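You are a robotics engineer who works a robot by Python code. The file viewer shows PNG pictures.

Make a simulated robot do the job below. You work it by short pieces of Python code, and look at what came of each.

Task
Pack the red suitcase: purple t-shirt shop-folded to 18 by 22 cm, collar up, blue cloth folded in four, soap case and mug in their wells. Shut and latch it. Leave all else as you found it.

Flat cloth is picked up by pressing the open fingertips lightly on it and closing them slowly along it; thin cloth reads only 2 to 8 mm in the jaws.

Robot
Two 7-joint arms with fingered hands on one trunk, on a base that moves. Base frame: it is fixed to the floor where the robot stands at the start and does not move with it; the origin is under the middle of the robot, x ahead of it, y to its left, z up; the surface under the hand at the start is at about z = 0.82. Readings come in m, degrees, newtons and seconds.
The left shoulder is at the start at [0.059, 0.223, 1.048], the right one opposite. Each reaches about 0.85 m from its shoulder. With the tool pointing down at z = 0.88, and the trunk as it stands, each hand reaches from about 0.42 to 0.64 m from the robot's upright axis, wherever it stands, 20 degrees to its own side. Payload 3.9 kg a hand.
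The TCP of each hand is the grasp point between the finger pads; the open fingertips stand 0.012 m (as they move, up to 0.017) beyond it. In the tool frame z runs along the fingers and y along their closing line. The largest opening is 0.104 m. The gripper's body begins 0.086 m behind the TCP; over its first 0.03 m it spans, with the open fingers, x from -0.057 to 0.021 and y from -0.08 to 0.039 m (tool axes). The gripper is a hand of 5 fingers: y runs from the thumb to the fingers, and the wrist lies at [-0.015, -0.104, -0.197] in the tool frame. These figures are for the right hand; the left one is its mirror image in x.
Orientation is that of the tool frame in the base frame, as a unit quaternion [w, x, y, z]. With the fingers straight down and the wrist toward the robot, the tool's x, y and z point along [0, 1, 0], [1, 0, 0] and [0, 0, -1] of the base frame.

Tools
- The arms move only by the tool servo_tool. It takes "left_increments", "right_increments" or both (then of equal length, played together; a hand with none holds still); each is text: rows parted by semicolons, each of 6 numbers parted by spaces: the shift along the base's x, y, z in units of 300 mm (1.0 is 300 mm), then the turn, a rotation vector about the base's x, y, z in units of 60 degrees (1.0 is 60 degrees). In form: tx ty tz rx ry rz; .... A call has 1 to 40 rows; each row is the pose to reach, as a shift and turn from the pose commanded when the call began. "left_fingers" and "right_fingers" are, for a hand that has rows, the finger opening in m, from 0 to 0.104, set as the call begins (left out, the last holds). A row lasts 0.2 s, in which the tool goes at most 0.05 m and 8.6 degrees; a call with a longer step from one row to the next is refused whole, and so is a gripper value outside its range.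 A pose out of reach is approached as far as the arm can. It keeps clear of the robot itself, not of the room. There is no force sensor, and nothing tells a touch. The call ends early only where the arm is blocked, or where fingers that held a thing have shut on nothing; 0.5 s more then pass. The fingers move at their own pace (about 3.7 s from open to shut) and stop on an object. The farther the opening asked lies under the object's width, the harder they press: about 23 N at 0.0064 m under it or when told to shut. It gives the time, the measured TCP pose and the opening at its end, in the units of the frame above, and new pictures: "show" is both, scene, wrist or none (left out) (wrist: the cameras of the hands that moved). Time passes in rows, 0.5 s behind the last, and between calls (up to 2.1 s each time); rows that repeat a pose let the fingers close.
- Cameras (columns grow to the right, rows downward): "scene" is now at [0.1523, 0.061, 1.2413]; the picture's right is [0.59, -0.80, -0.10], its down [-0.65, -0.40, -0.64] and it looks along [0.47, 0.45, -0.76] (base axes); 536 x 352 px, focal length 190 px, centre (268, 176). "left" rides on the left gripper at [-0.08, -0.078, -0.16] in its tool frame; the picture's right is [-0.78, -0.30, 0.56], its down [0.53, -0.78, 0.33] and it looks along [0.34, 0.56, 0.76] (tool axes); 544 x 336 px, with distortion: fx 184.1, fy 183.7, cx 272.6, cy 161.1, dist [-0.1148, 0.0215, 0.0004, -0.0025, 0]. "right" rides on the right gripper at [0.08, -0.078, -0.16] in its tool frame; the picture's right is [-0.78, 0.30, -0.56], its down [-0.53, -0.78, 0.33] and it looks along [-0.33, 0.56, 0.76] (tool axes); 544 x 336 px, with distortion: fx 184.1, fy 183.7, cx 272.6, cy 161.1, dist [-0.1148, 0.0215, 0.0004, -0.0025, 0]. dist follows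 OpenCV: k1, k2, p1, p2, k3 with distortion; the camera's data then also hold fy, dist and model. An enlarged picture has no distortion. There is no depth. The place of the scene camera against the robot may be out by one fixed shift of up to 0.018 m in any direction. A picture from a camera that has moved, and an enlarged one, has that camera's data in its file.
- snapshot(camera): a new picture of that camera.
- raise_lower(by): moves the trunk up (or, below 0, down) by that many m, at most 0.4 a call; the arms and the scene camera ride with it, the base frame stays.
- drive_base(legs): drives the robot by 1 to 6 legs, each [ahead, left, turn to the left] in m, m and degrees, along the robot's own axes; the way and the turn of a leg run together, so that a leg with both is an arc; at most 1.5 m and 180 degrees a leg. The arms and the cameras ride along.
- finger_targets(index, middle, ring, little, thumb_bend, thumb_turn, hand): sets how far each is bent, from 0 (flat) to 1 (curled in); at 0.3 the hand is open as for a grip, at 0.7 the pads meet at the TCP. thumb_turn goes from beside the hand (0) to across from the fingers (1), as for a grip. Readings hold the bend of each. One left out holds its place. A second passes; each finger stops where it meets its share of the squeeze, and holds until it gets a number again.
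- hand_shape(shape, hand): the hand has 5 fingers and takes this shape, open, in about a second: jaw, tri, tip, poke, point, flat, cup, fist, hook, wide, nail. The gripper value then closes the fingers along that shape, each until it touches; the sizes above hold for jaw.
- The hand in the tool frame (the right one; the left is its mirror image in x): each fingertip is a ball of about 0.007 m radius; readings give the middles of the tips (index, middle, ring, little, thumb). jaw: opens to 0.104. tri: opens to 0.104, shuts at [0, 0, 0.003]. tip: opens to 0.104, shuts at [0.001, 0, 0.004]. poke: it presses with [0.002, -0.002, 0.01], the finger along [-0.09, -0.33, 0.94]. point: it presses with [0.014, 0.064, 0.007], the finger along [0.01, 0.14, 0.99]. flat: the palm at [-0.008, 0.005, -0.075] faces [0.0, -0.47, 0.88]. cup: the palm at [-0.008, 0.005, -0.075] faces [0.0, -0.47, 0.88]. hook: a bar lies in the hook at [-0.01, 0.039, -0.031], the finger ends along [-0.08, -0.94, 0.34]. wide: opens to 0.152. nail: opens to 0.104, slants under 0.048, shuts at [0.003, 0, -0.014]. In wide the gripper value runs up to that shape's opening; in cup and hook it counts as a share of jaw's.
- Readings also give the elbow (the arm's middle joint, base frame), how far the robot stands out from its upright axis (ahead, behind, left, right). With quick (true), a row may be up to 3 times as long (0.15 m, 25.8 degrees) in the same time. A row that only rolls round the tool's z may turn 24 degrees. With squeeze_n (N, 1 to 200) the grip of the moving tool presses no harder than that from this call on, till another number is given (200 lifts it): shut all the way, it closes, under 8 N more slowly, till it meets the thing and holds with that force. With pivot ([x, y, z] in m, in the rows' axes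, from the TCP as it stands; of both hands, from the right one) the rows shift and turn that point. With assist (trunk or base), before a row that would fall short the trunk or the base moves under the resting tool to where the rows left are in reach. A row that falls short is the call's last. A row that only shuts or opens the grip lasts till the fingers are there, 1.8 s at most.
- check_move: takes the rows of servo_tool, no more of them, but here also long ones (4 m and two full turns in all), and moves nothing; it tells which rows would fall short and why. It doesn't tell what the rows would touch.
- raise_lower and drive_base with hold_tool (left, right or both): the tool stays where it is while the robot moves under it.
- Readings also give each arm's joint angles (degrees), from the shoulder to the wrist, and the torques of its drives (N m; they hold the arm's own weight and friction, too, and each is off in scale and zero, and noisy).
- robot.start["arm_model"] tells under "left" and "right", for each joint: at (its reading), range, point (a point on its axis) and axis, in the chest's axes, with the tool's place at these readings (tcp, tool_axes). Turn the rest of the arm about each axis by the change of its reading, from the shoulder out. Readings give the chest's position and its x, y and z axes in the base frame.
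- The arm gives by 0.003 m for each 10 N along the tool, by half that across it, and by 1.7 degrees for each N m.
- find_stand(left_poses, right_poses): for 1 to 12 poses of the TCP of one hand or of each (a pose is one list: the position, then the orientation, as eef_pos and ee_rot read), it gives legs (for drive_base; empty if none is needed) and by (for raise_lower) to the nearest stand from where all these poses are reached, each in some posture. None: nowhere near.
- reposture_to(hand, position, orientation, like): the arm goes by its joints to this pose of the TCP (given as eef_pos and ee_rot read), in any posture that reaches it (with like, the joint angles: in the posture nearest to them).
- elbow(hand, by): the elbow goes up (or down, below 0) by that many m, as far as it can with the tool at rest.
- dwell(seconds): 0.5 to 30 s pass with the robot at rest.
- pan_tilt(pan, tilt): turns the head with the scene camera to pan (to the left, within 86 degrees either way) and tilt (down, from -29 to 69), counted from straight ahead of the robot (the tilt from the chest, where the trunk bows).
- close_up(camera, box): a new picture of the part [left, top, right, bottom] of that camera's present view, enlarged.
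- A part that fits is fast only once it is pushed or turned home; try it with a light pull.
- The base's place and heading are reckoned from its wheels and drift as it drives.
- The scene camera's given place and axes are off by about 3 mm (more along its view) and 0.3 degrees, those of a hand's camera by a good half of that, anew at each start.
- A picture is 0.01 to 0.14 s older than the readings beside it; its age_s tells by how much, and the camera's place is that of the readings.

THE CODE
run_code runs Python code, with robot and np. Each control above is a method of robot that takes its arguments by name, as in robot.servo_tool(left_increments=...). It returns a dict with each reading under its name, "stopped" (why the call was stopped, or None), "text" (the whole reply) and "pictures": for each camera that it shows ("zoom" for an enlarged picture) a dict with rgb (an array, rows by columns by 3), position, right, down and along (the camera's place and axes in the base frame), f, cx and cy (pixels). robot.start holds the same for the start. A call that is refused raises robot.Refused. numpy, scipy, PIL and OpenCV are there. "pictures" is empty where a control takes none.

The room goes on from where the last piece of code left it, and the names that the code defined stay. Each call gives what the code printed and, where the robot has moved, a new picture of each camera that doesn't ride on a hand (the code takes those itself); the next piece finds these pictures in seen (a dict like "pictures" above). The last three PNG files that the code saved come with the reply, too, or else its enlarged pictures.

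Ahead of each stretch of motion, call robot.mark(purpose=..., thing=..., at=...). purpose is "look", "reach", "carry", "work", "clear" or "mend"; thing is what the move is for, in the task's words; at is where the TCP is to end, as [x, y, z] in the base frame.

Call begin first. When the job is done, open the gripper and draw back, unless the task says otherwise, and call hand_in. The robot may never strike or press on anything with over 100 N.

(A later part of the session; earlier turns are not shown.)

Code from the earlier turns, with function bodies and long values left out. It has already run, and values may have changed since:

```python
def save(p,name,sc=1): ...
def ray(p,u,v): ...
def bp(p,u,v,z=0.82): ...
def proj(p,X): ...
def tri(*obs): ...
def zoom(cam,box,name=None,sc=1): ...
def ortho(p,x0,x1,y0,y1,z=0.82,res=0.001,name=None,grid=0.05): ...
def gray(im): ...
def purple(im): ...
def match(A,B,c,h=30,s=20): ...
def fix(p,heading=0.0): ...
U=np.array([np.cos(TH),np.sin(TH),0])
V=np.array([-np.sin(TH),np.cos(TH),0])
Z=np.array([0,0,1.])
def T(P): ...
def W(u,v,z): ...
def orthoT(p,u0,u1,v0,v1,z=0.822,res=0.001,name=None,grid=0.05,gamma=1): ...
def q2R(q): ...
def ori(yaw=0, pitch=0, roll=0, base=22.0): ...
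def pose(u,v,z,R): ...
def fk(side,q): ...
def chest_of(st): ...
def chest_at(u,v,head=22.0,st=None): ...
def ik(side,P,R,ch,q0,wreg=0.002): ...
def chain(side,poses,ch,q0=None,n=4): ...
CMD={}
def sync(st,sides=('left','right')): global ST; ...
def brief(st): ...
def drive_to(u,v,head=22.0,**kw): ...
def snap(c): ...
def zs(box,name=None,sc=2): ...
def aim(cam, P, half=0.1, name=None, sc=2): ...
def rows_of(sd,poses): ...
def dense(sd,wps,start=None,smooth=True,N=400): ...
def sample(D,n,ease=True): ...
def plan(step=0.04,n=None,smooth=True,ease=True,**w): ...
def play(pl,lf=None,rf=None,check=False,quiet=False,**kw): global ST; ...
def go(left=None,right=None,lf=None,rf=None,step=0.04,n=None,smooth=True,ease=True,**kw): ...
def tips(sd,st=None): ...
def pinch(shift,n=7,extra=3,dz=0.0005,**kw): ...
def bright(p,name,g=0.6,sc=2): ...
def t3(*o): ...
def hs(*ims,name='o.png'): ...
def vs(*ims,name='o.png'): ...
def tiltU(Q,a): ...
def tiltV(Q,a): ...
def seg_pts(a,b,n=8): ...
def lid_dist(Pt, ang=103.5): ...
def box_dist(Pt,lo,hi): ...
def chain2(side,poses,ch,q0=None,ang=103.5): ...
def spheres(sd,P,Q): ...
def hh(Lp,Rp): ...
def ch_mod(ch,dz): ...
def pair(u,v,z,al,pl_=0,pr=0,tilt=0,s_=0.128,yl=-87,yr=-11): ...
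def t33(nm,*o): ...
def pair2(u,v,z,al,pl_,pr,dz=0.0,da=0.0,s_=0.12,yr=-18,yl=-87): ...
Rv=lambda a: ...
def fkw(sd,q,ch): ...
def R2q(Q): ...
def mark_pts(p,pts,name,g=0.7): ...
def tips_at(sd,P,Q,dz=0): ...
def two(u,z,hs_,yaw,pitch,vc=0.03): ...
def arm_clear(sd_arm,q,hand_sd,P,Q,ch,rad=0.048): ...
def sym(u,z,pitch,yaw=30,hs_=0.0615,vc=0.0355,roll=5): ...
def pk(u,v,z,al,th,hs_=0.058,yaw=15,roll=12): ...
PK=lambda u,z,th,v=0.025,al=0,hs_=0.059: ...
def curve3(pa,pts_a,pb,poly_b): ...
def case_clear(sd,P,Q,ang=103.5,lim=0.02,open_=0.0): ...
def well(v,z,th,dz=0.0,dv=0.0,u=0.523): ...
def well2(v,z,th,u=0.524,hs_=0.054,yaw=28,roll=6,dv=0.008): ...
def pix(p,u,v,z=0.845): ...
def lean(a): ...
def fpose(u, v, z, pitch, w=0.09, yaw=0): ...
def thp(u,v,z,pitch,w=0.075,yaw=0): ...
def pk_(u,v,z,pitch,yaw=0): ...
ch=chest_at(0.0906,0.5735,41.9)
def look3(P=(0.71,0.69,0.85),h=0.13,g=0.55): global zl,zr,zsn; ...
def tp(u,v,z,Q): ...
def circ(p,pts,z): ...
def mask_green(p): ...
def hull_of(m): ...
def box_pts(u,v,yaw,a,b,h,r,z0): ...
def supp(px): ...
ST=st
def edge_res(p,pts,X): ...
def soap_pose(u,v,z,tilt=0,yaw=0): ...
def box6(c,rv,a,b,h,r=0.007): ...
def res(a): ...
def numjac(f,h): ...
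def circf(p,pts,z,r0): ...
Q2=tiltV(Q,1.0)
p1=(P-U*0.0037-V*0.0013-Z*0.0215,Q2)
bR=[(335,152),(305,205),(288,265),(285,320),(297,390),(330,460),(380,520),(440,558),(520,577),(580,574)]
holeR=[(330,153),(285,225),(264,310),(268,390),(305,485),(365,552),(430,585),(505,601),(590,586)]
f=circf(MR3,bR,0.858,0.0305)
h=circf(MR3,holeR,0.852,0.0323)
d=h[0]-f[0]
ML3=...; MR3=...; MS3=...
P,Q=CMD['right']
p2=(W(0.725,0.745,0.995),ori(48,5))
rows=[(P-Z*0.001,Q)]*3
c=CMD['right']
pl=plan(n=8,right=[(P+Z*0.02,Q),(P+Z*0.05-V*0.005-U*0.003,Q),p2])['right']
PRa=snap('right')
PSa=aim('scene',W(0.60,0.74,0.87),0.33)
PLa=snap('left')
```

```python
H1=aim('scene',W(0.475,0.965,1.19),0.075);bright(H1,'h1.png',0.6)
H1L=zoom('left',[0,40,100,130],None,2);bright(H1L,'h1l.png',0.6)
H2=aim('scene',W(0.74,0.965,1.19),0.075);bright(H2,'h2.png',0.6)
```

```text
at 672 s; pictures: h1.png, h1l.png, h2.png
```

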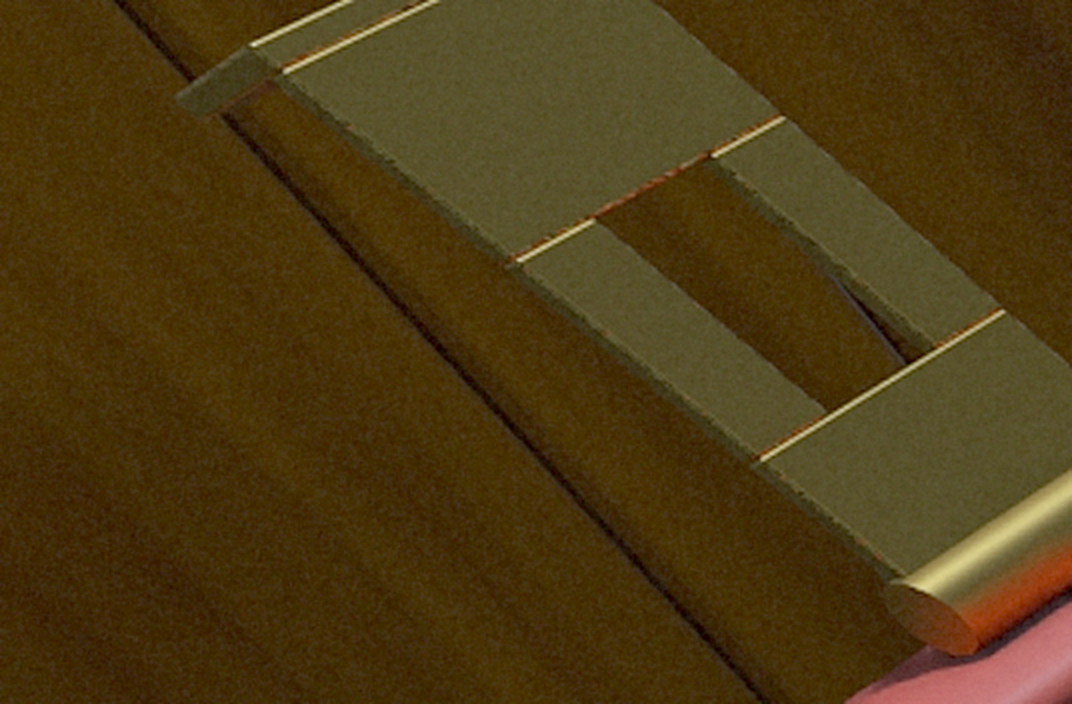

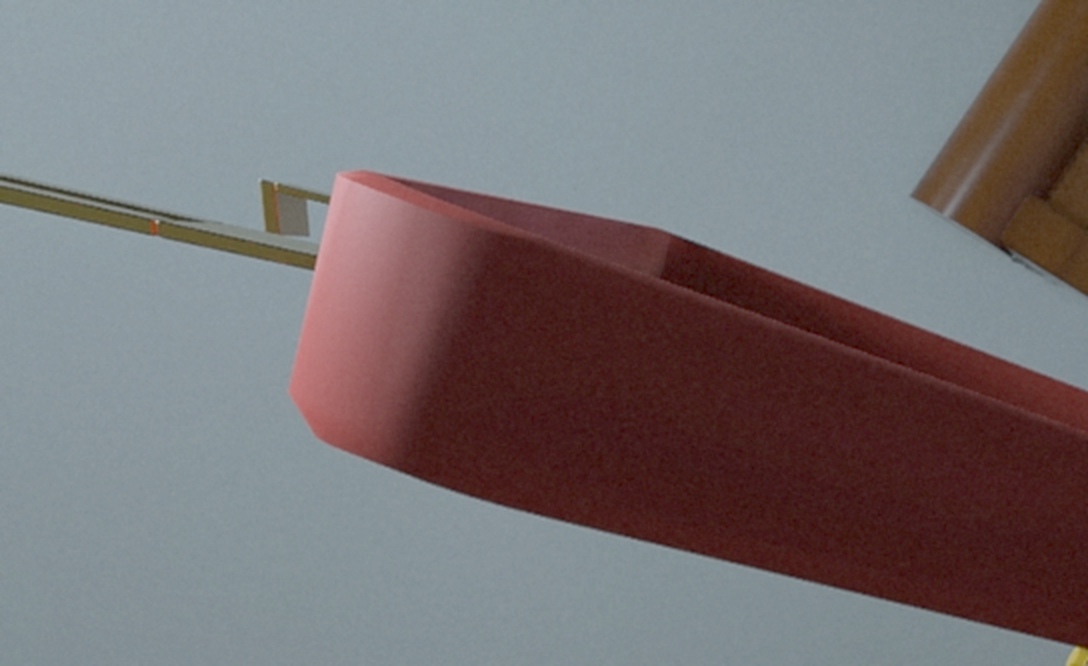

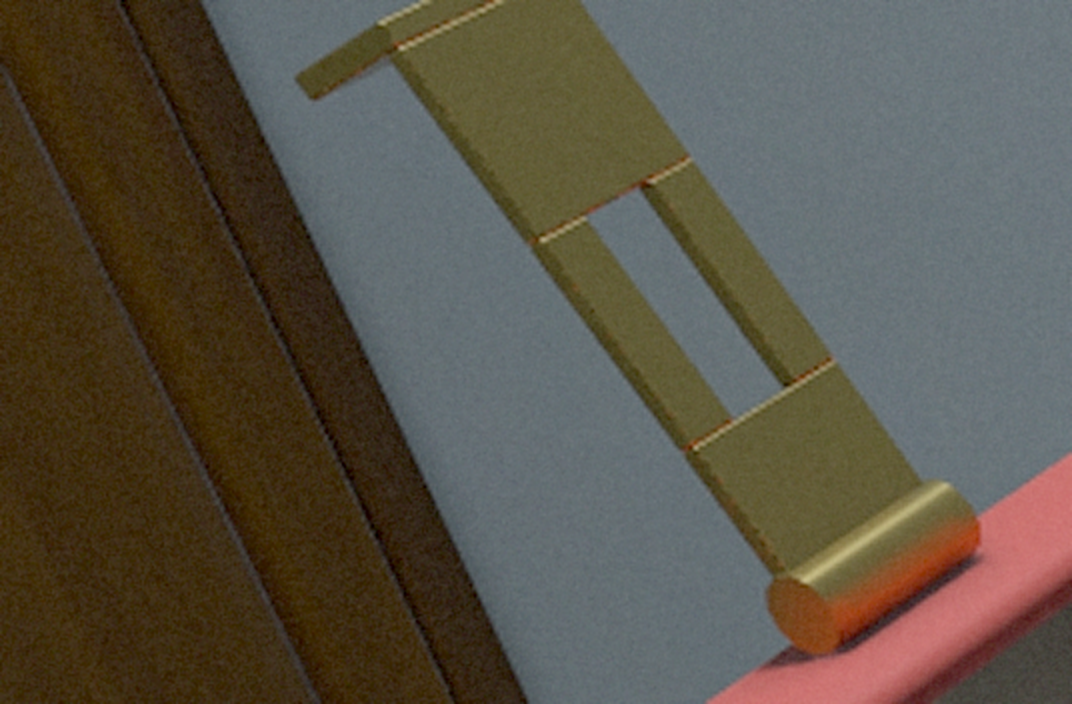

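```python
S1=aim('scene',W(0.479,0.575,0.885),0.06);bright(S1,'s1.png',0.6)
HG=aim('scene',W(0.405,0.88,0.91),0.08);bright(HG,'hg.png',0.6)
S0=snap('scene');bright(S0,'s.png',0.7)
```

```text
at 672 s; pictures: s1.png, hg.png, s.png
```

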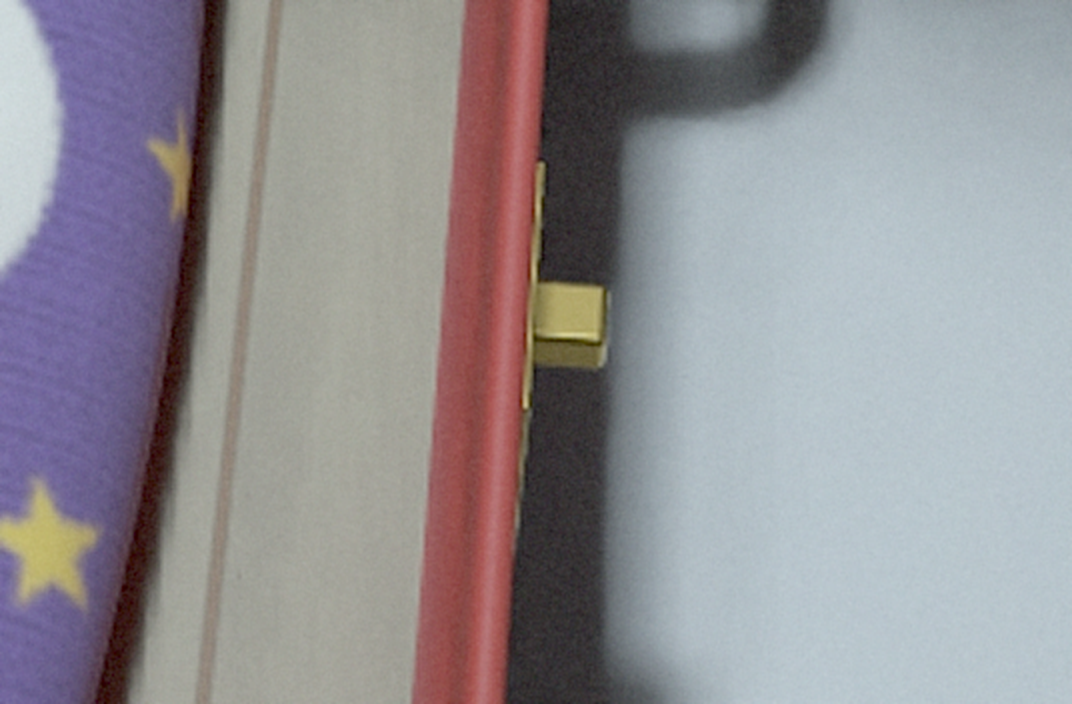

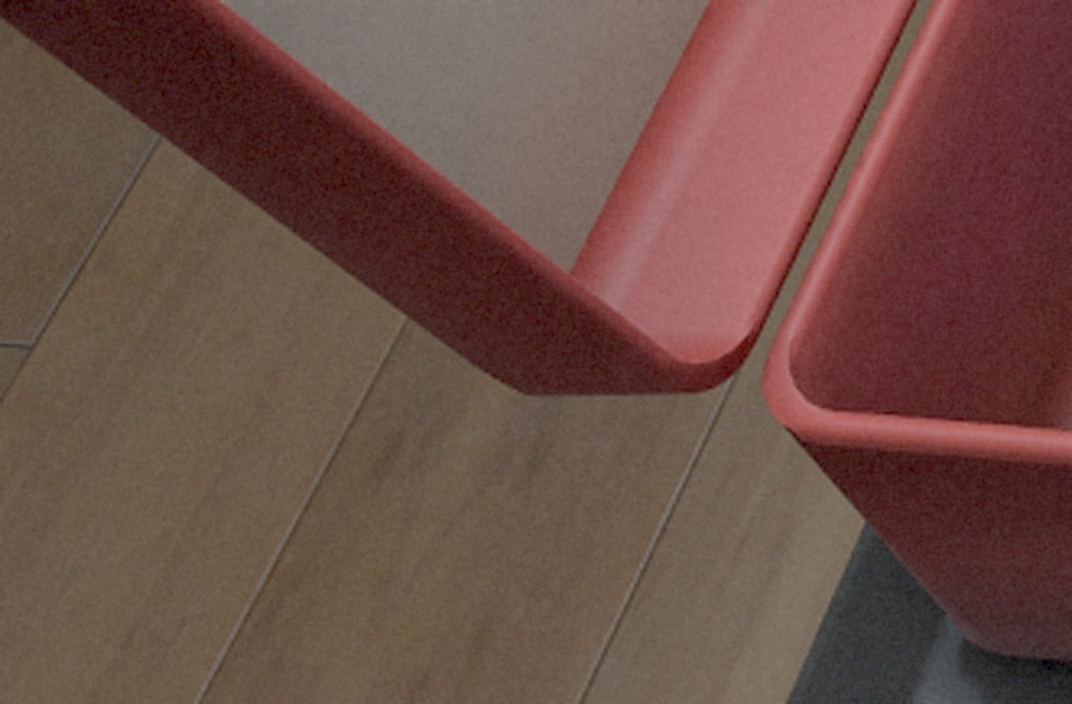

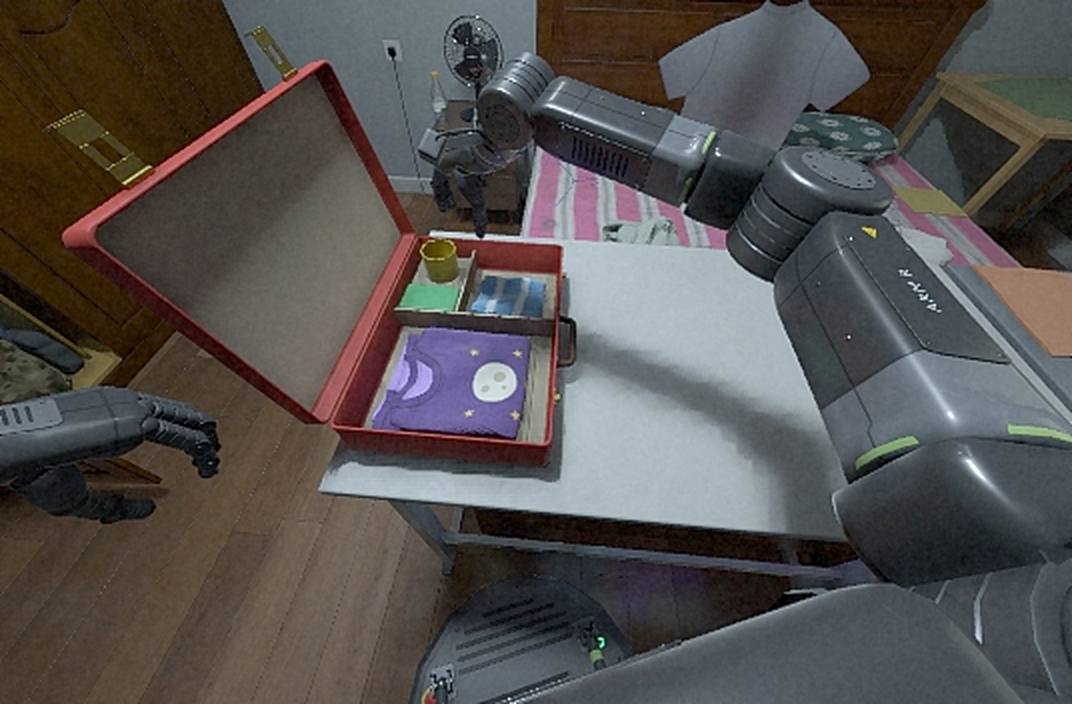

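```python
def bpu(p,x,y,u):
    o,d=ray(p,x/2,y/2);o=T(o);d=T(d);return o+d*(u-o[0])/d[0]
def bpv(p,x,y,v):
    o,d=ray(p,x/2,y/2);o=T(o);d=T(d);return o+d*(v-o[1])/d[1]
LT=aim('scene',W(0.405,0.945,1.17),0.08);bright(LT,'lt.png',0.6)
LS=zoom('left',[10,40,210,165],None,2);bright(LS,'ls.png',0.6)
SF=aim('scene',W(0.405,0.59,0.88),0.08);bright(SF,'sf.png',0.6)
for u in (0.402,):
    print('scene rim edge',[bpu(HG,x,y,u).round(4)[1:] for x,y in [(222,0),(570,275),(680,368)]])
    print('scene outer edge',[bpu(HG,x,y,u).round(4)[1:] for x,y in [(0,18),(250,197),(500,383)]])
    print('base rim',[bpu(HG,x,y,u).round(4)[1:] for x,y in [(830,435),(1060,452)]])
    print('left rim edge',[bpu(H1L,x,y,u).round(4)[1:] for x,y in [(490,232),(800,330),(1080,426)]])
    print('left outer edge',[bpu(H1L,x,y,u).round(4)[1:] for x,y in [(420,478),(700,553),(1080,642)]])
print('hasp1',[bpu(H1,x,y,0.467).round(4) for x,y in [(932,618),(757,460),(512,262),(280,75),(250,46),(178,97)]])
print('hasp2',[bpu(H2,x,y,0.725).round(4) for x,y in [(802,612),(690,449),(535,243),(395,50),(382,24),(295,80)]])
print('hasp1 other side',bpv(H1,1003,312,bpu(H1,757,460,0.467)[1]), 'hasp2',bpv(H2,832,358,bpu(H2,690,449,0.725)[1]))
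```

```text
scene rim edge [array([0.8742, 0.9947]), array([0.8617, 0.9373]), array([0.8579, 0.9147])]
scene outer edge [array([0.904 , 0.9867]), array([0.8949, 0.9499]), array([0.8855, 0.9056])]
base rim [array([0.8448, 0.8992]), array([0.8141, 0.9005])]
left rim edge [array([0.9236, 1.1624]), array([0.9178, 1.1415]), array([0.912 , 1.1166])]
left outer edge [array([0.9506, 1.1574]), array([0.9472, 1.1383]), array([0.9394, 1.1042])]
hasp1 [array([0.467 , 0.9382, 1.1729]), array([0.467 , 0.9419, 1.1864]), array([0.467 , 0.9485, 1.2021]), array([0.467 , 0.9543, 1.2157]), array([0.467 , 0.9547, 1.2178]), array([0.467 , 0.9651, 1.2136])]
hasp2 [array([0.725 , 0.9386, 1.1744]), array([0.725 , 0.943 , 1.1874]), array([0.725 , 0.9496, 1.2031]), array([0.725, 0.955, 1.217]), array([0.725 , 0.9552, 1.2189]), array([0.725 , 0.9661, 1.2145])]
hasp1 other side [0.4946 0.9419 1.1864] hasp2 [0.7528 0.943  1.1878]
at 672 s; pictures: lt.png, ls.png, sf.png
```

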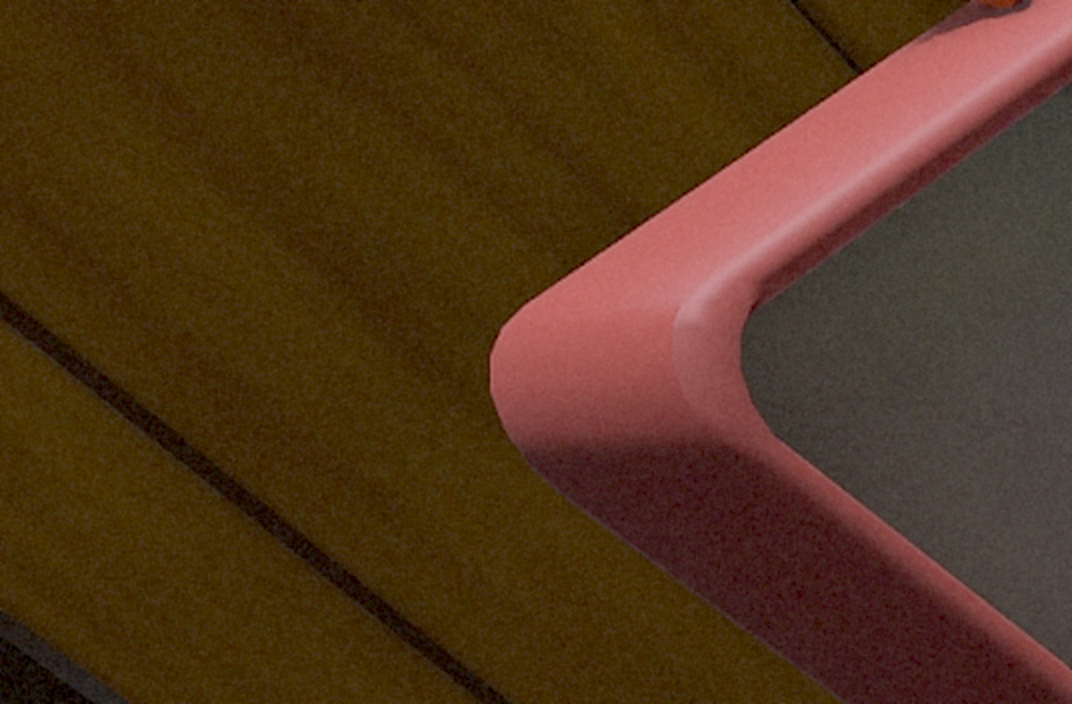

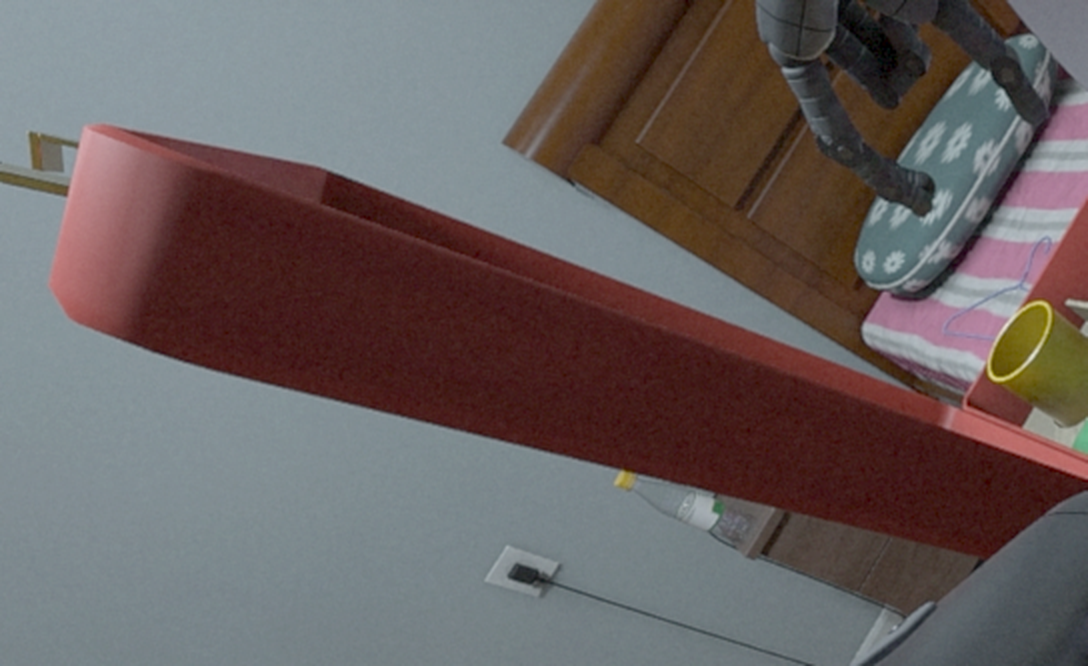

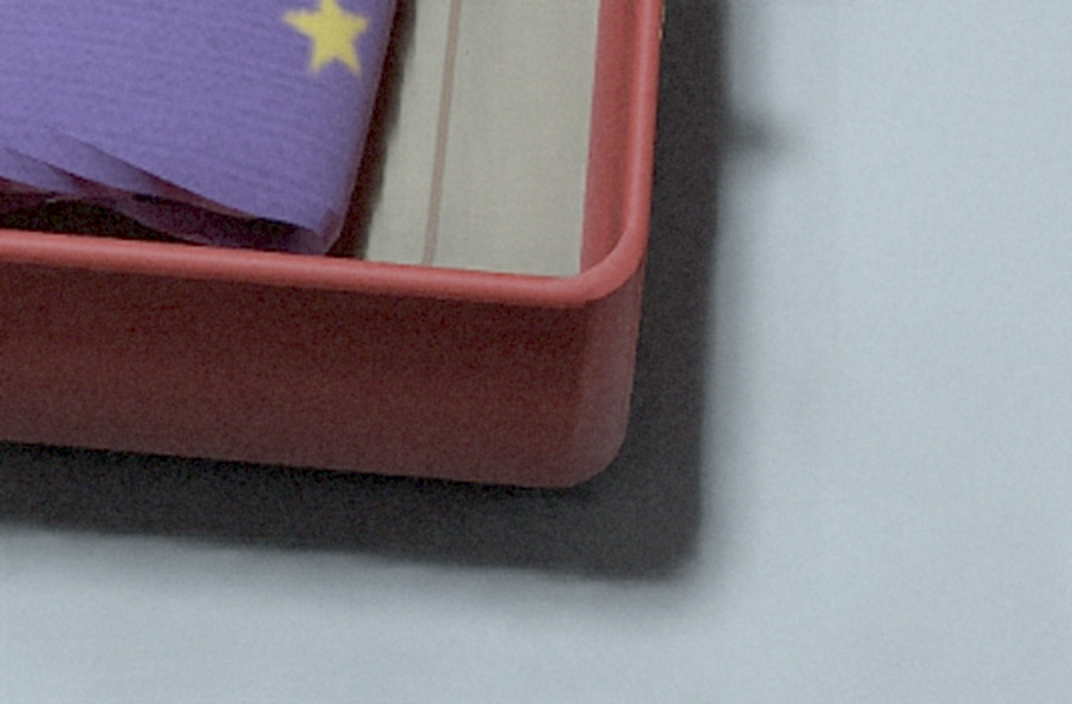

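```python
print(robot.start['arm_model']['right']['range'])
HV,HZ=0.868,0.902
def lidpt(r,n,ang,u):
    a=np.radians(ang);return W(u,HV-r*np.cos(a)+n*np.sin(a),HZ+r*np.sin(a)+n*np.cos(a))
print('check: left cam rim pts in lid frame')
for v,z in [(0.9236,1.1624),(0.912,1.1166),(0.9506,1.1574),(0.9386,1.1744)]:
    a=np.radians(103.5);dv,dz=v-HV,z-HZ;print(round(-dv*np.cos(a)+dz*np.sin(a),4),round(dv*np.sin(a)+dz*np.cos(a),4))
def cage(ang,pitch,yaw=90,u=0.59,r=0.266,n=-0.008,w=0.04):
    Q=tiltU(ori(yaw,0),-pitch)
    return (lidpt(r,n,ang,u)-Q.apply([0,-(w/2+0.008),0.002]),Q)
for yaw,p0 in [(90,0),(75,0),(90,15),(75,-15)]:
    print('yaw',yaw,'p0',p0)
    chain2('right',[cage(103.5,p0,yaw,r=0.32)]+[cage(a,np.interp(a,[5,103.5],[55,p0]),yaw) for a in (103.5,80,55,30,5)],ch,ang=0.1)
```

```text
[[-66.0, 170.0], [-23.0, 147.0], [-147.0, 147.0], [2.0, 144.0], [-164.0, 164.0], [-115.0, 115.0], [-172.0, 172.0]]
check: left cam rim pts in lid frame
0.2662 -0.0067
0.2189 -0.0073
0.2676 0.0207
0.2814 0.0051
yaw 90 p0 0
right [0.59  0.963 1.217] q [119. -21. -89.  12. 123. -71. -32.] err 0.027 8.5 elbow [0.4  0.59 1.28] lid 0.31 case 0.34 table 0.36
right [0.59  0.95  1.165] q [115. -21. -90.  13. 122. -72. -34.] err 0.015 4.6 elbow [0.41 0.6  1.25] lid 0.30 case 0.33 table 0.36
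right [0.59  0.841 1.171] q [114.  14. -88.  64. 121. -57. -21.] err 0.000 0.0 elbow [0.5  0.42 1.26] lid 0.33 case 0.36 table 0.36
right [0.59  0.733 1.13 ] q [104.  41. -84.  93. 121. -41. -25.] err 0.000 0.0 elbow [0.5  0.27 1.19] lid 0.33 case 0.36 table 0.35
right [0.59  0.653 1.048] q [ 76.  58. -70. 104. 136. -32. -55.] err 0.000 0.0 elbow [0.46 0.18 1.09] lid 0.24 case 0.27 table 0.27
right [0.59  0.617 0.941] q [ 37.  54. -45.  97. 155. -40. -94.] err 0.000 0.0 elbow [0.4  0.17 0.99] lid 0.19 case 0.20 table 0.15
yaw 75 p0 0
right [0.597 0.962 1.217] q [120. -21. -89.  15. 115. -69. -15.] err 0.022 6.8 elbow [0.4  0.59 1.28] lid 0.32 case 0.34 table 0.36
right [0.597 0.949 1.165] q [115. -21. -90.  15. 114. -69. -17.] err 0.009 2.8 elbow [0.41 0.6  1.26] lid 0.30 case 0.33 table 0.36
right [0.597 0.84  1.171] q [115.  15. -90.  69. 110. -53.   2.] err 0.000 0.0 elbow [0.5  0.41 1.27] lid 0.34 case 0.36 table 0.36
right [0.597 0.732 1.129] q [107.  43. -88.  98. 106. -36.   2.] err 0.000 0.0 elbow [0.5  0.26 1.2 ] lid 0.33 case 0.36 table 0.35
right [0.597 0.653 1.047] q [ 78.  61. -74. 109. 121. -22. -28.] err 0.000 0.0 elbow [0.45 0.17 1.1 ] lid 0.24 case 0.27 table 0.28
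right [0.597 0.616 0.941] q [ 28.  52. -34. 102. 142. -31. -73.] err 0.000 0.0 elbow [0.38 0.17 0.96] lid 0.19 case 0.20 table 0.14
yaw 90 p0 15
right [0.59  0.961 1.224] q [116. -21. -68.   8. 111. -69. -38.] err 0.007 2.2 elbow [0.4  0.59 1.27] lid 0.31 case 0.34 table 0.36
right [0.59  0.949 1.172] q [108. -11. -72.  28. 108. -64. -30.] err 0.000 0.0 elbow [0.45 0.56 1.23] lid 0.29 case 0.32 table 0.36
right [0.59  0.839 1.176] q [100.  19. -70.  73. 105. -54. -16.] err 0.000 0.0 elbow [0.52 0.4  1.19] lid 0.31 case 0.33 table 0.34
right [0.59  0.731 1.133] q [ 86.  41. -63.  96. 110. -44. -23.] err 0.000 0.0 elbow [0.5  0.27 1.12] lid 0.30 case 0.33 table 0.30
right [0.59  0.652 1.049] q [ 58.  54. -48. 105. 125. -38. -50.] err 0.000 0.0 elbow [0.45 0.19 1.04] lid 0.23 case 0.26 table 0.22
right [0.59  0.617 0.941] q [ 28.  47. -29.  97. 138. -45. -82.] err 0.000 0.0 elbow [0.38 0.19 0.94] lid 0.19 case 0.20 table 0.12
yaw 75 p0 -15
right [0.597 0.962 1.21 ] q [121. -21. -90.  19. 108. -74. -12.] err 0.042 13.6 elbow [0.4  0.59 1.28] lid 0.32 case 0.35 table 0.36
right [0.597 0.949 1.157] q [116. -21. -90.  20. 106. -75. -13.] err 0.030 9.6 elbow [0.41 0.6  1.26] lid 0.31 case 0.33 table 0.36
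right [0.597 0.841 1.165] q [115.   7. -87.  58. 107. -68.  -1.] err 0.000 0.0 elbow [0.49 0.46 1.27] lid 0.33 case 0.35 table 0.36
right [0.597 0.734 1.126] q [106.  39. -84.  95. 102. -47.   5.] err 0.000 0.0 elbow [0.5  0.29 1.2 ] lid 0.34 case 0.37 table 0.35
right [0.597 0.654 1.046] q [ 81.  60. -75. 109. 113. -25. -20.] err 0.000 0.0 elbow [0.46 0.18 1.11] lid 0.25 case 0.27 table 0.29
right [0.597 0.616 0.941] q [ 26.  50. -31. 102. 138. -33. -69.] err 0.000 0.0 elbow [0.37 0.18 0.95] lid 0.19 case 0.20 table 0.13
at 672 s; pictures: none, as the robot has not moved
```

```python
print('far hasp lip');t3((H1L,261,180),(H2,382,24));t3((H1L,267,233),(H2,295,80))
print('near hasp joint');t3((H1L,156,228),(H1,757,460))
RH=aim('right',W(0.79,0.87,0.91),0.08);bright(RH,'rh.png',0.7)
RN=zoom('right',[0,90,150,185],None,2);bright(RN,'rn.png',0.7)
LH=aim('left',W(0.79,0.87,0.91),0.08);bright(LH,'lh.png',0.7)
print('rim edge near side')
curve3(LS,[(180,157),(400,226),(700,333),(1000,447)],LT,[(770,455),(880,545),(1072,695)])
curve3(LS,[(1000,447),(1080,478)],S0,[(98,249),(312,409)])
```

```text
far hasp lip
[0.7313 0.9601 1.2181] [0.0007 0.0007]
[0.7316 0.9713 1.2135] [0.0007 0.0007]
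near hasp joint
[0.4691 0.9455 1.186 ] [0.001 0.001]
rim edge near side
(180, 157) [0.405 0.922 1.162] 0.0026
(400, 226) [0.405 0.917 1.144] 0.0
(700, 333) [0.407 0.915 1.117] 0.013
(1000, 447) [0.392 0.91  1.092] 0.0414
(1000, 447) [0.41  0.897 1.04 ] 0.0002
(1080, 478) [0.411 0.892 1.015] 0.0002
at 672 s; pictures: rh.png, rn.png, lh.png
```

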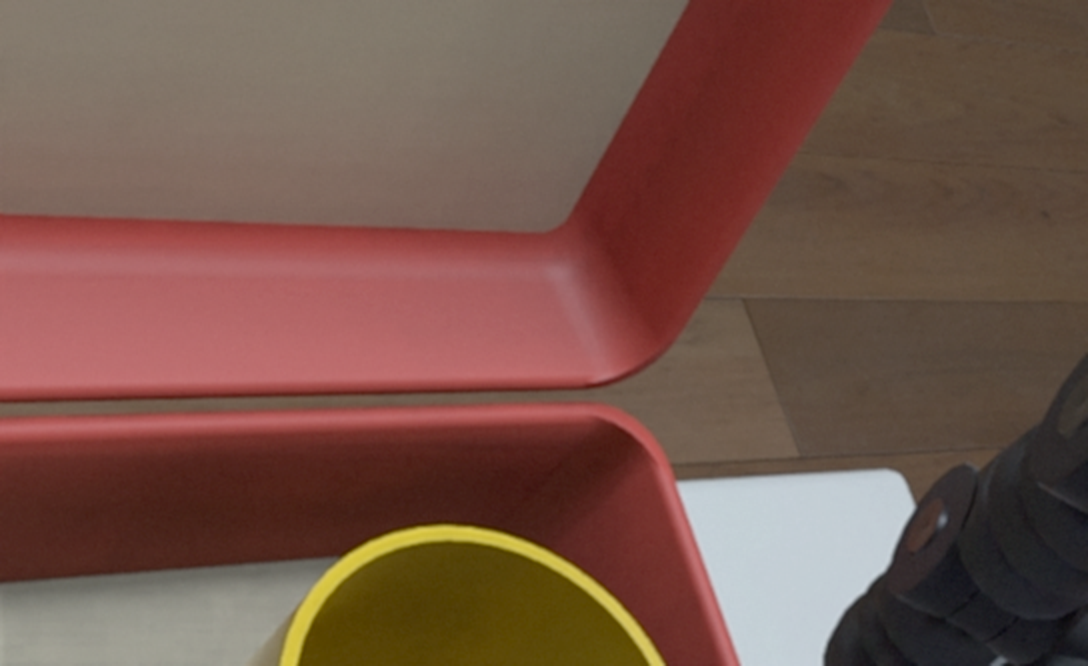

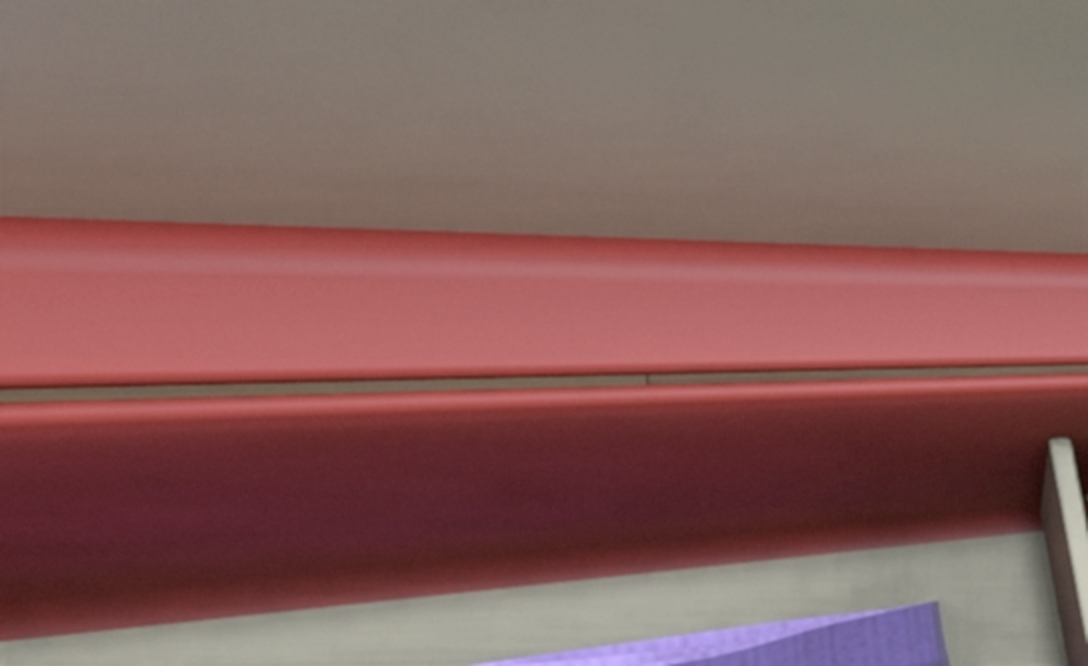

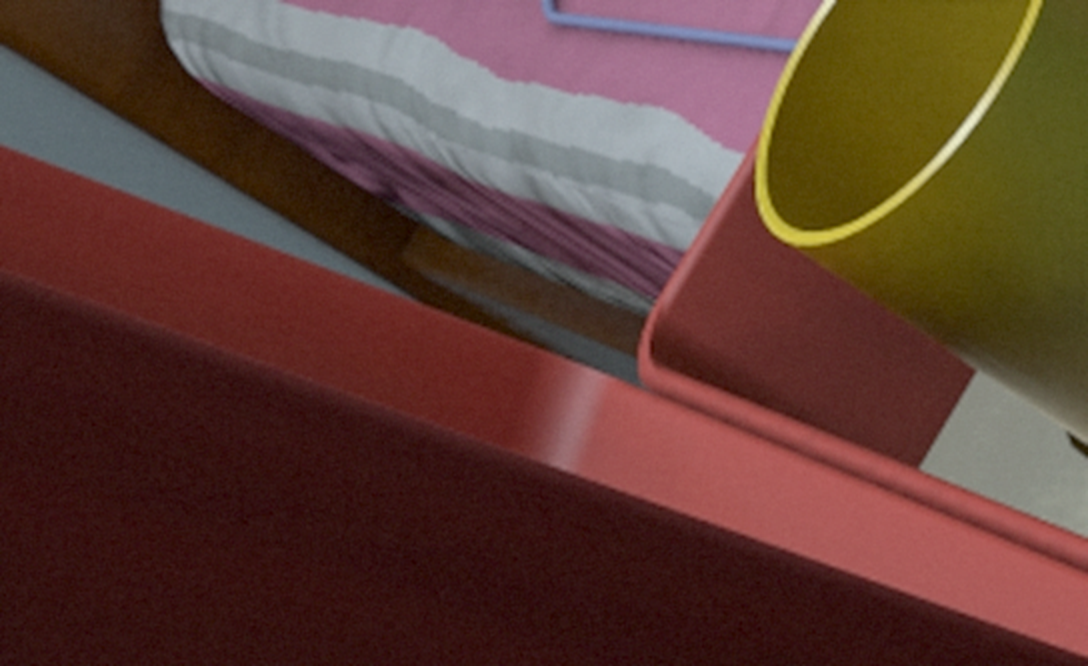

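```python
def plane(p,a,b):
    o,d1=ray(p,a[0]/2,a[1]/2);_,d2=ray(p,b[0]/2,b[1]/2);n=np.cross(d1,d2);n/=np.linalg.norm(n);return T(o),T(n)
def line2(A,B,axis,val):
    M=np.array([A[1],B[1],np.eye(3)[axis]]);return np.linalg.solve(M,[A[1]@A[0],B[1]@B[0],val]).round(4)
A=plane(RH,(0,425),(560,410));B=plane(LH,(680,383),(1080,552));print('back rim',line2(A,B,0,0.78),line2(A,B,0,0.74))
Sc=plane(HG,(790,335),(935,10));print('back rim R+S',line2(plane(RN,(0,411),(1080,383)),Sc,0,0.45),line2(plane(RN,(0,411),(1080,383)),Sc,0,0.6))
A=plane(RH,(675,500),(730,660));B=plane(LH,(655,315),(750,165));print('far rim',line2(A,B,1,0.84))
A=plane(RH,(690,312),(890,0));B=plane(LH,(0,147),(600,370));print('lid far edge',line2(A,B,2,0.92),line2(A,B,2,1.0))
```

```text
back rim [0.78   0.866  0.8954] [0.74   0.8659 0.8955]
back rim R+S [0.45   0.9019 0.8254] [0.6    0.8716 0.8818]
far rim [0.8185 0.84   0.8893]
lid far edge [0.8145 0.8746 0.92  ] [0.8155 0.8924 1.    ]
at 672 s; pictures: none, as the robot has not moved
```

```python
HV,HZ=0.869,0.896
UL=0.555
def cagef(ang,pitch,rf_,nf=0.037,w=0.038,yaw=85,u=UL):
    # pose by the finger tips' place in the lid's frame
    Q=tiltU(ori(yaw,0),-pitch)
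    return (lidpt(rf_,nf,ang,u)-Q.apply([-0.0025,w/2+0.007,0.004]),Q)
def inlid(Pt,ang):
    a=np.radians(ang);dv,dz=Pt[1]-HV,Pt[2]-HZ;return round(-dv*np.cos(a)+dz*np.sin(a),4),round(dv*np.sin(a)+dz*np.cos(a),4)
pre=cagef(102,20,0.305,0.047,w=0.06)
wps=[(W(0.66,0.78,1.11),tiltU(ori(62,0),-12)),(W(0.58,0.86,1.21),tiltU(ori(80,0),-20)),pre]
g0=cagef(102,14,0.268,0.047,w=0.06)
print(T(pre[0]),T(g0[0]))
chain2('right',wps+[g0],ch,ang=102)
t=go(None,wps+[g0],check=True)
```

```text
[0.5493 0.9426 1.1758] [0.5493 0.9342 1.1434]
right [0.66 0.78 1.11] q [ 99.  23. -73.  75.  86. -62.  13.] err 0.000 0.0 elbow [0.52 0.38 1.18] lid 0.30 case 0.34 table 0.34
right [0.58 0.86 1.21] q [104.  12. -65.  69.  94. -62.   1.] err 0.000 0.0 elbow [0.51 0.44 1.21] lid 0.29 case 0.33 table 0.35
right [0.549 0.943 1.176] q [102.  -1. -67.  58.  92. -57.  -5.] err 0.000 0.0 elbow [0.49 0.51 1.2 ] lid 0.21 case 0.31 table 0.35
right [0.549 0.934 1.143] q [102.  -1. -70.  58.  92. -61.  -5.] err 0.000 0.0 elbow [0.49 0.51 1.2 ] lid 0.19 case 0.31 table 0.35
every row is in reach
at 672 s; pictures: scene
```

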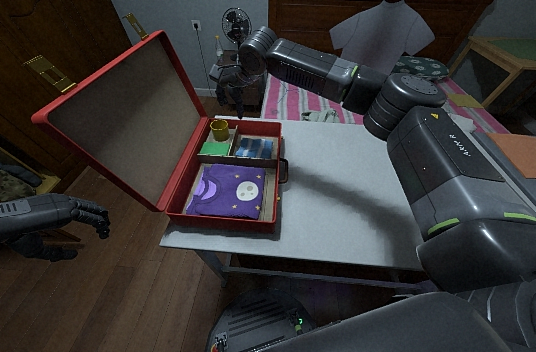

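```python
pre=cagef(102,18,0.312,0.049,w=0.062)
wps=[(W(0.66,0.78,1.11),tiltU(ori(62,0),-12)),(W(0.58,0.865,1.21),tiltU(ori(80,0),-20)),pre]
robot.mark(purpose='reach',thing='suitcase lid',at=[float(x) for x in g0[0]])
st=robot.hand_shape(shape='jaw',hand='right');ST=st
go(None,wps,rf=0.062,n=15)
print(tips('right'),[inlid(p,102) for p in tips('right')])
LR=aim('right',W(0.53,0.94,1.17),0.11);bright(LR,'zr.png',0.7)
LS2=aim('scene',W(0.54,0.94,1.17),0.12);bright(LS2,'zs.png',0.6)
LL2=zoom('left',[0,20,150,113],None,2);bright(LL2,'zl.png',0.6)
```

```text
t 676.1 stopped None base [-0.1308, 0.5657, 41.9] T [0.0906 0.5735] chest [0.0792 0.5721 1.1494]
  left [0.286  0.925  0.9798] err [ 0.0909 -0.576   0.2   ] ang 0.0 w 0.0362 elbow [-0.07  1.1   1.15] q [80.8, 92.5, -70.4, 135.9, 105.6, -59.6, -12.6]
  right [0.5492 0.9448 1.1834] err [ 0.006  -0.0078  0.232 ] ang 0.2 w 0.0611 elbow [0.48 0.51 1.22] q [105.2, -1.7, -69.7, 55.3, 95.9, -58.3, -6.2]
[[0.5466 0.9819 1.191 ]
 [0.5635 0.9811 1.1914]
 [0.5794 0.9794 1.1946]
 [0.5952 0.9755 1.2065]
 [0.546  0.9084 1.1677]] [(np.float64(0.312), np.float64(0.0491)), (np.float64(0.3122), np.float64(0.0482)), (np.float64(0.315), np.float64(0.0459)), (np.float64(0.3258), np.float64(0.0396)), (np.float64(0.274), np.float64(-0.018))]
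at 676 s; pictures: scene, zr.png, zs.png, zl.png
```

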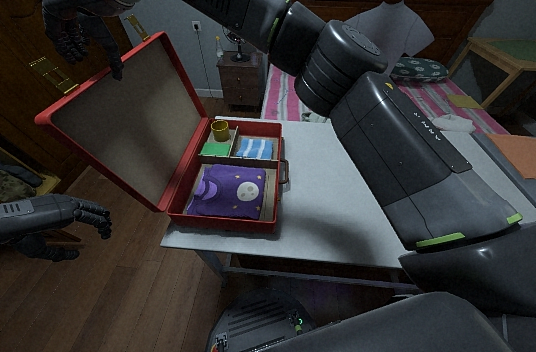

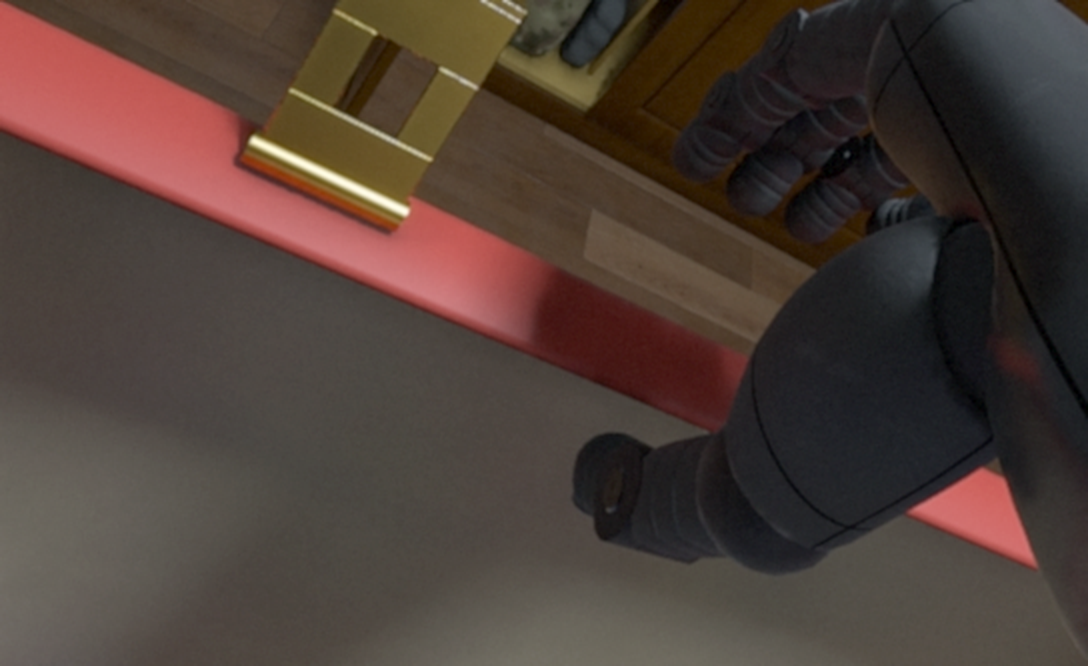

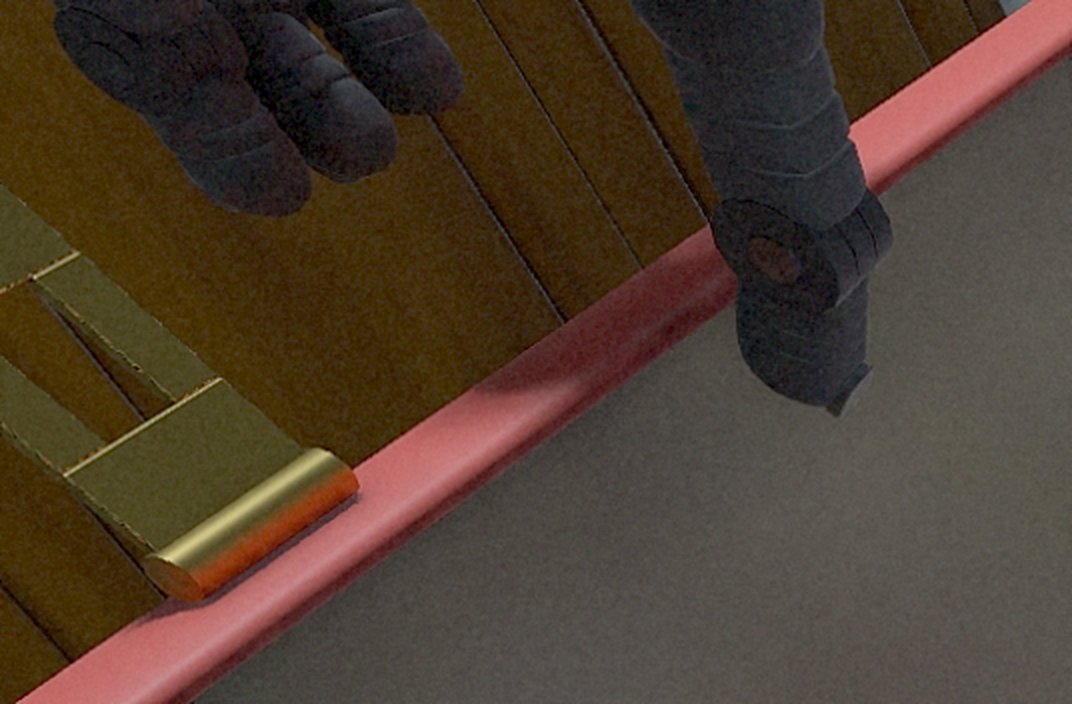

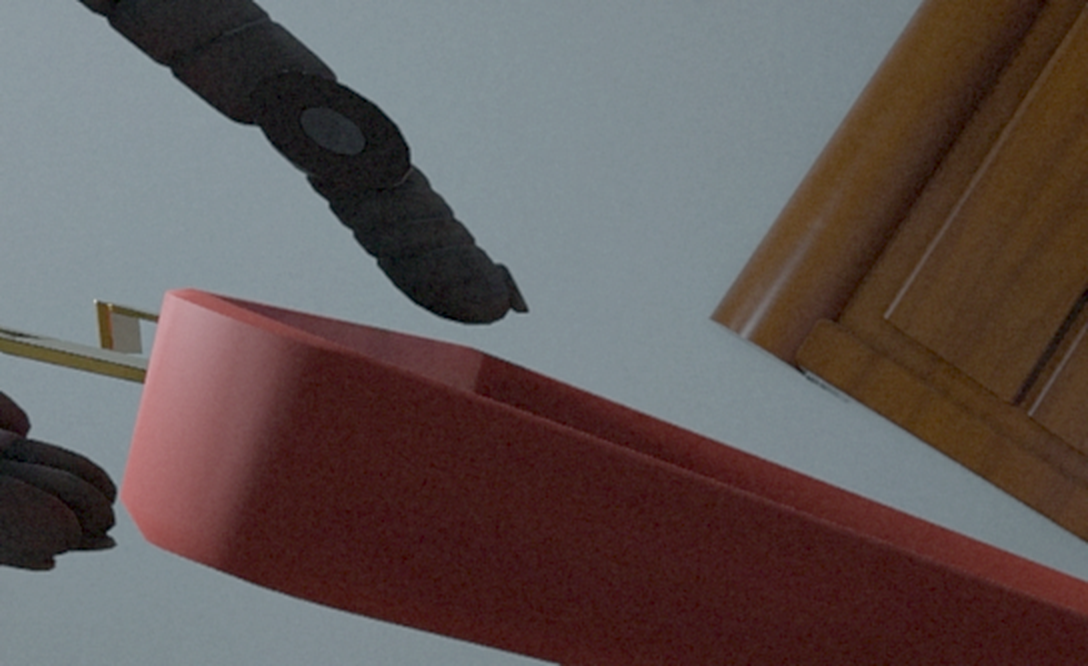

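```python
A=plane(LR,(0,127),(700,427));B=plane(LL2,(215,292),(480,347));p=line2(A,B,0,0.55);print('rim edge',p,inlid(p,102))
B=plane(LS2,(185,704),(730,305));p=line2(A,B,0,0.55);print('rim edge S',p,inlid(p,102))
A=plane(LR,(30,0),(745,353));B=plane(LS2,(15,704),(705,228));p=line2(A,B,0,0.55);print('outer edge S',p,inlid(p,102))
X=t3((LR,290,90),(LS2,65,475));print(inlid(T(X),102));X=t3((LR,432,160),(LS2,222,380));print(inlid(T(X),102))
```

```text
rim edge [0.55   0.926  1.1733] (np.float64(0.2831), np.float64(-0.0019))
rim edge S [0.55   0.932  1.1646] (np.float64(0.2758), np.float64(0.0058))
outer edge S [0.55   0.9616 1.1608] (np.float64(0.2783), np.float64(0.0355))
[0.4631 0.9407 1.19  ] [0.0037 0.0037]
(np.float64(0.3024), np.float64(0.009))
[0.4905 0.9416 1.1893] [0.0037 0.0037]
(np.float64(0.302), np.float64(0.01))
at 676 s; pictures: none, as the robot has not moved
```

```python
def lid_pose(a):
    pitch=np.interp(a,[5,30,55,82,102],[56,36,20,11,13]);al=np.radians(90-pitch-a)
    rf_=min(0.268,0.262-0.053*np.sin(al))
    return cagef(a,pitch,rf_,0.0355,w=0.038,yaw=np.interp(a,[5,102],[80,85]))
g0=cagef(102,13,0.268,0.040,w=0.038)
arc=[lid_pose(a) for a in (99,94,88,82,76,70)]
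t=go(None,[g0]+arc+[lid_pose(a) for a in (60,50,40,30,20,12,6)],check=True)
if 'every row' in t:
    go(None,[g0],rf=0.038,n=5,squeeze_n=8)
    robot.mark(purpose='work',thing='suitcase lid, shut it',at=[float(x) for x in lid_pose(6)[0]])
    go(None,arc,n=10)
    print([inlid(p,70) for p in tips('right')])
    LR=aim('right',CMD['right'][0],0.13);bright(LR,'zr.png',0.7)
    LL2=aim('left',CMD['right'][0],0.16);bright(LL2,'zl.png',0.6)
```

```text
every row is in reach
t 677.6 stopped None base [-0.1308, 0.5657, 41.9] T [0.0906 0.5735] chest [0.0789 0.5721 1.1509]
  left [0.286  0.9252 0.9799] err [ 0.0731 -0.3531  0.3   ] ang 0.0 w 0.0362 elbow [-0.07  1.1   1.16] q [80.6, 92.5, -70.6, 135.8, 105.4, -59.3, -12.7]
  right [0.55   0.9377 1.1482] err [-0.21   -0.1853  0.2529] ang 0.3 w 0.0362 elbow [0.48 0.51 1.22] q [105.1, -1.4, -75.1, 55.9, 98.1, -58.7, -6.3]
t 680.3 stopped None base [-0.1308, 0.5657, 41.9] T [0.0906 0.5735] chest [0.0795 0.5711 1.1485]
  left [0.2857 0.9253 0.9799] err [-0.2051 -0.2407  0.3   ] ang 0.0 w 0.0362 elbow [-0.07  1.1   1.15] q [81.3, 92.7, -70.6, 135.7, 106.0, -59.6, -13.0]
  right [0.5486 0.7881 1.1478] err [-0.9384 -0.5404  0.5449] ang 0.2 w 0.039 elbow [0.52 0.35 1.2 ] q [103.7, 27.0, -74.3, 90.6, 98.3, -58.2, 4.0]
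[(np.float64(0.2581), np.float64(0.0359)), (np.float64(0.2586), np.float64(0.0349)), (np.float64(0.261), np.float64(0.0336)), (np.float64(0.2749), np.float64(0.0344)), (np.float64(0.2643), np.float64(-0.0178))]
at 680 s; pictures: scene, zr.png, zl.png
```

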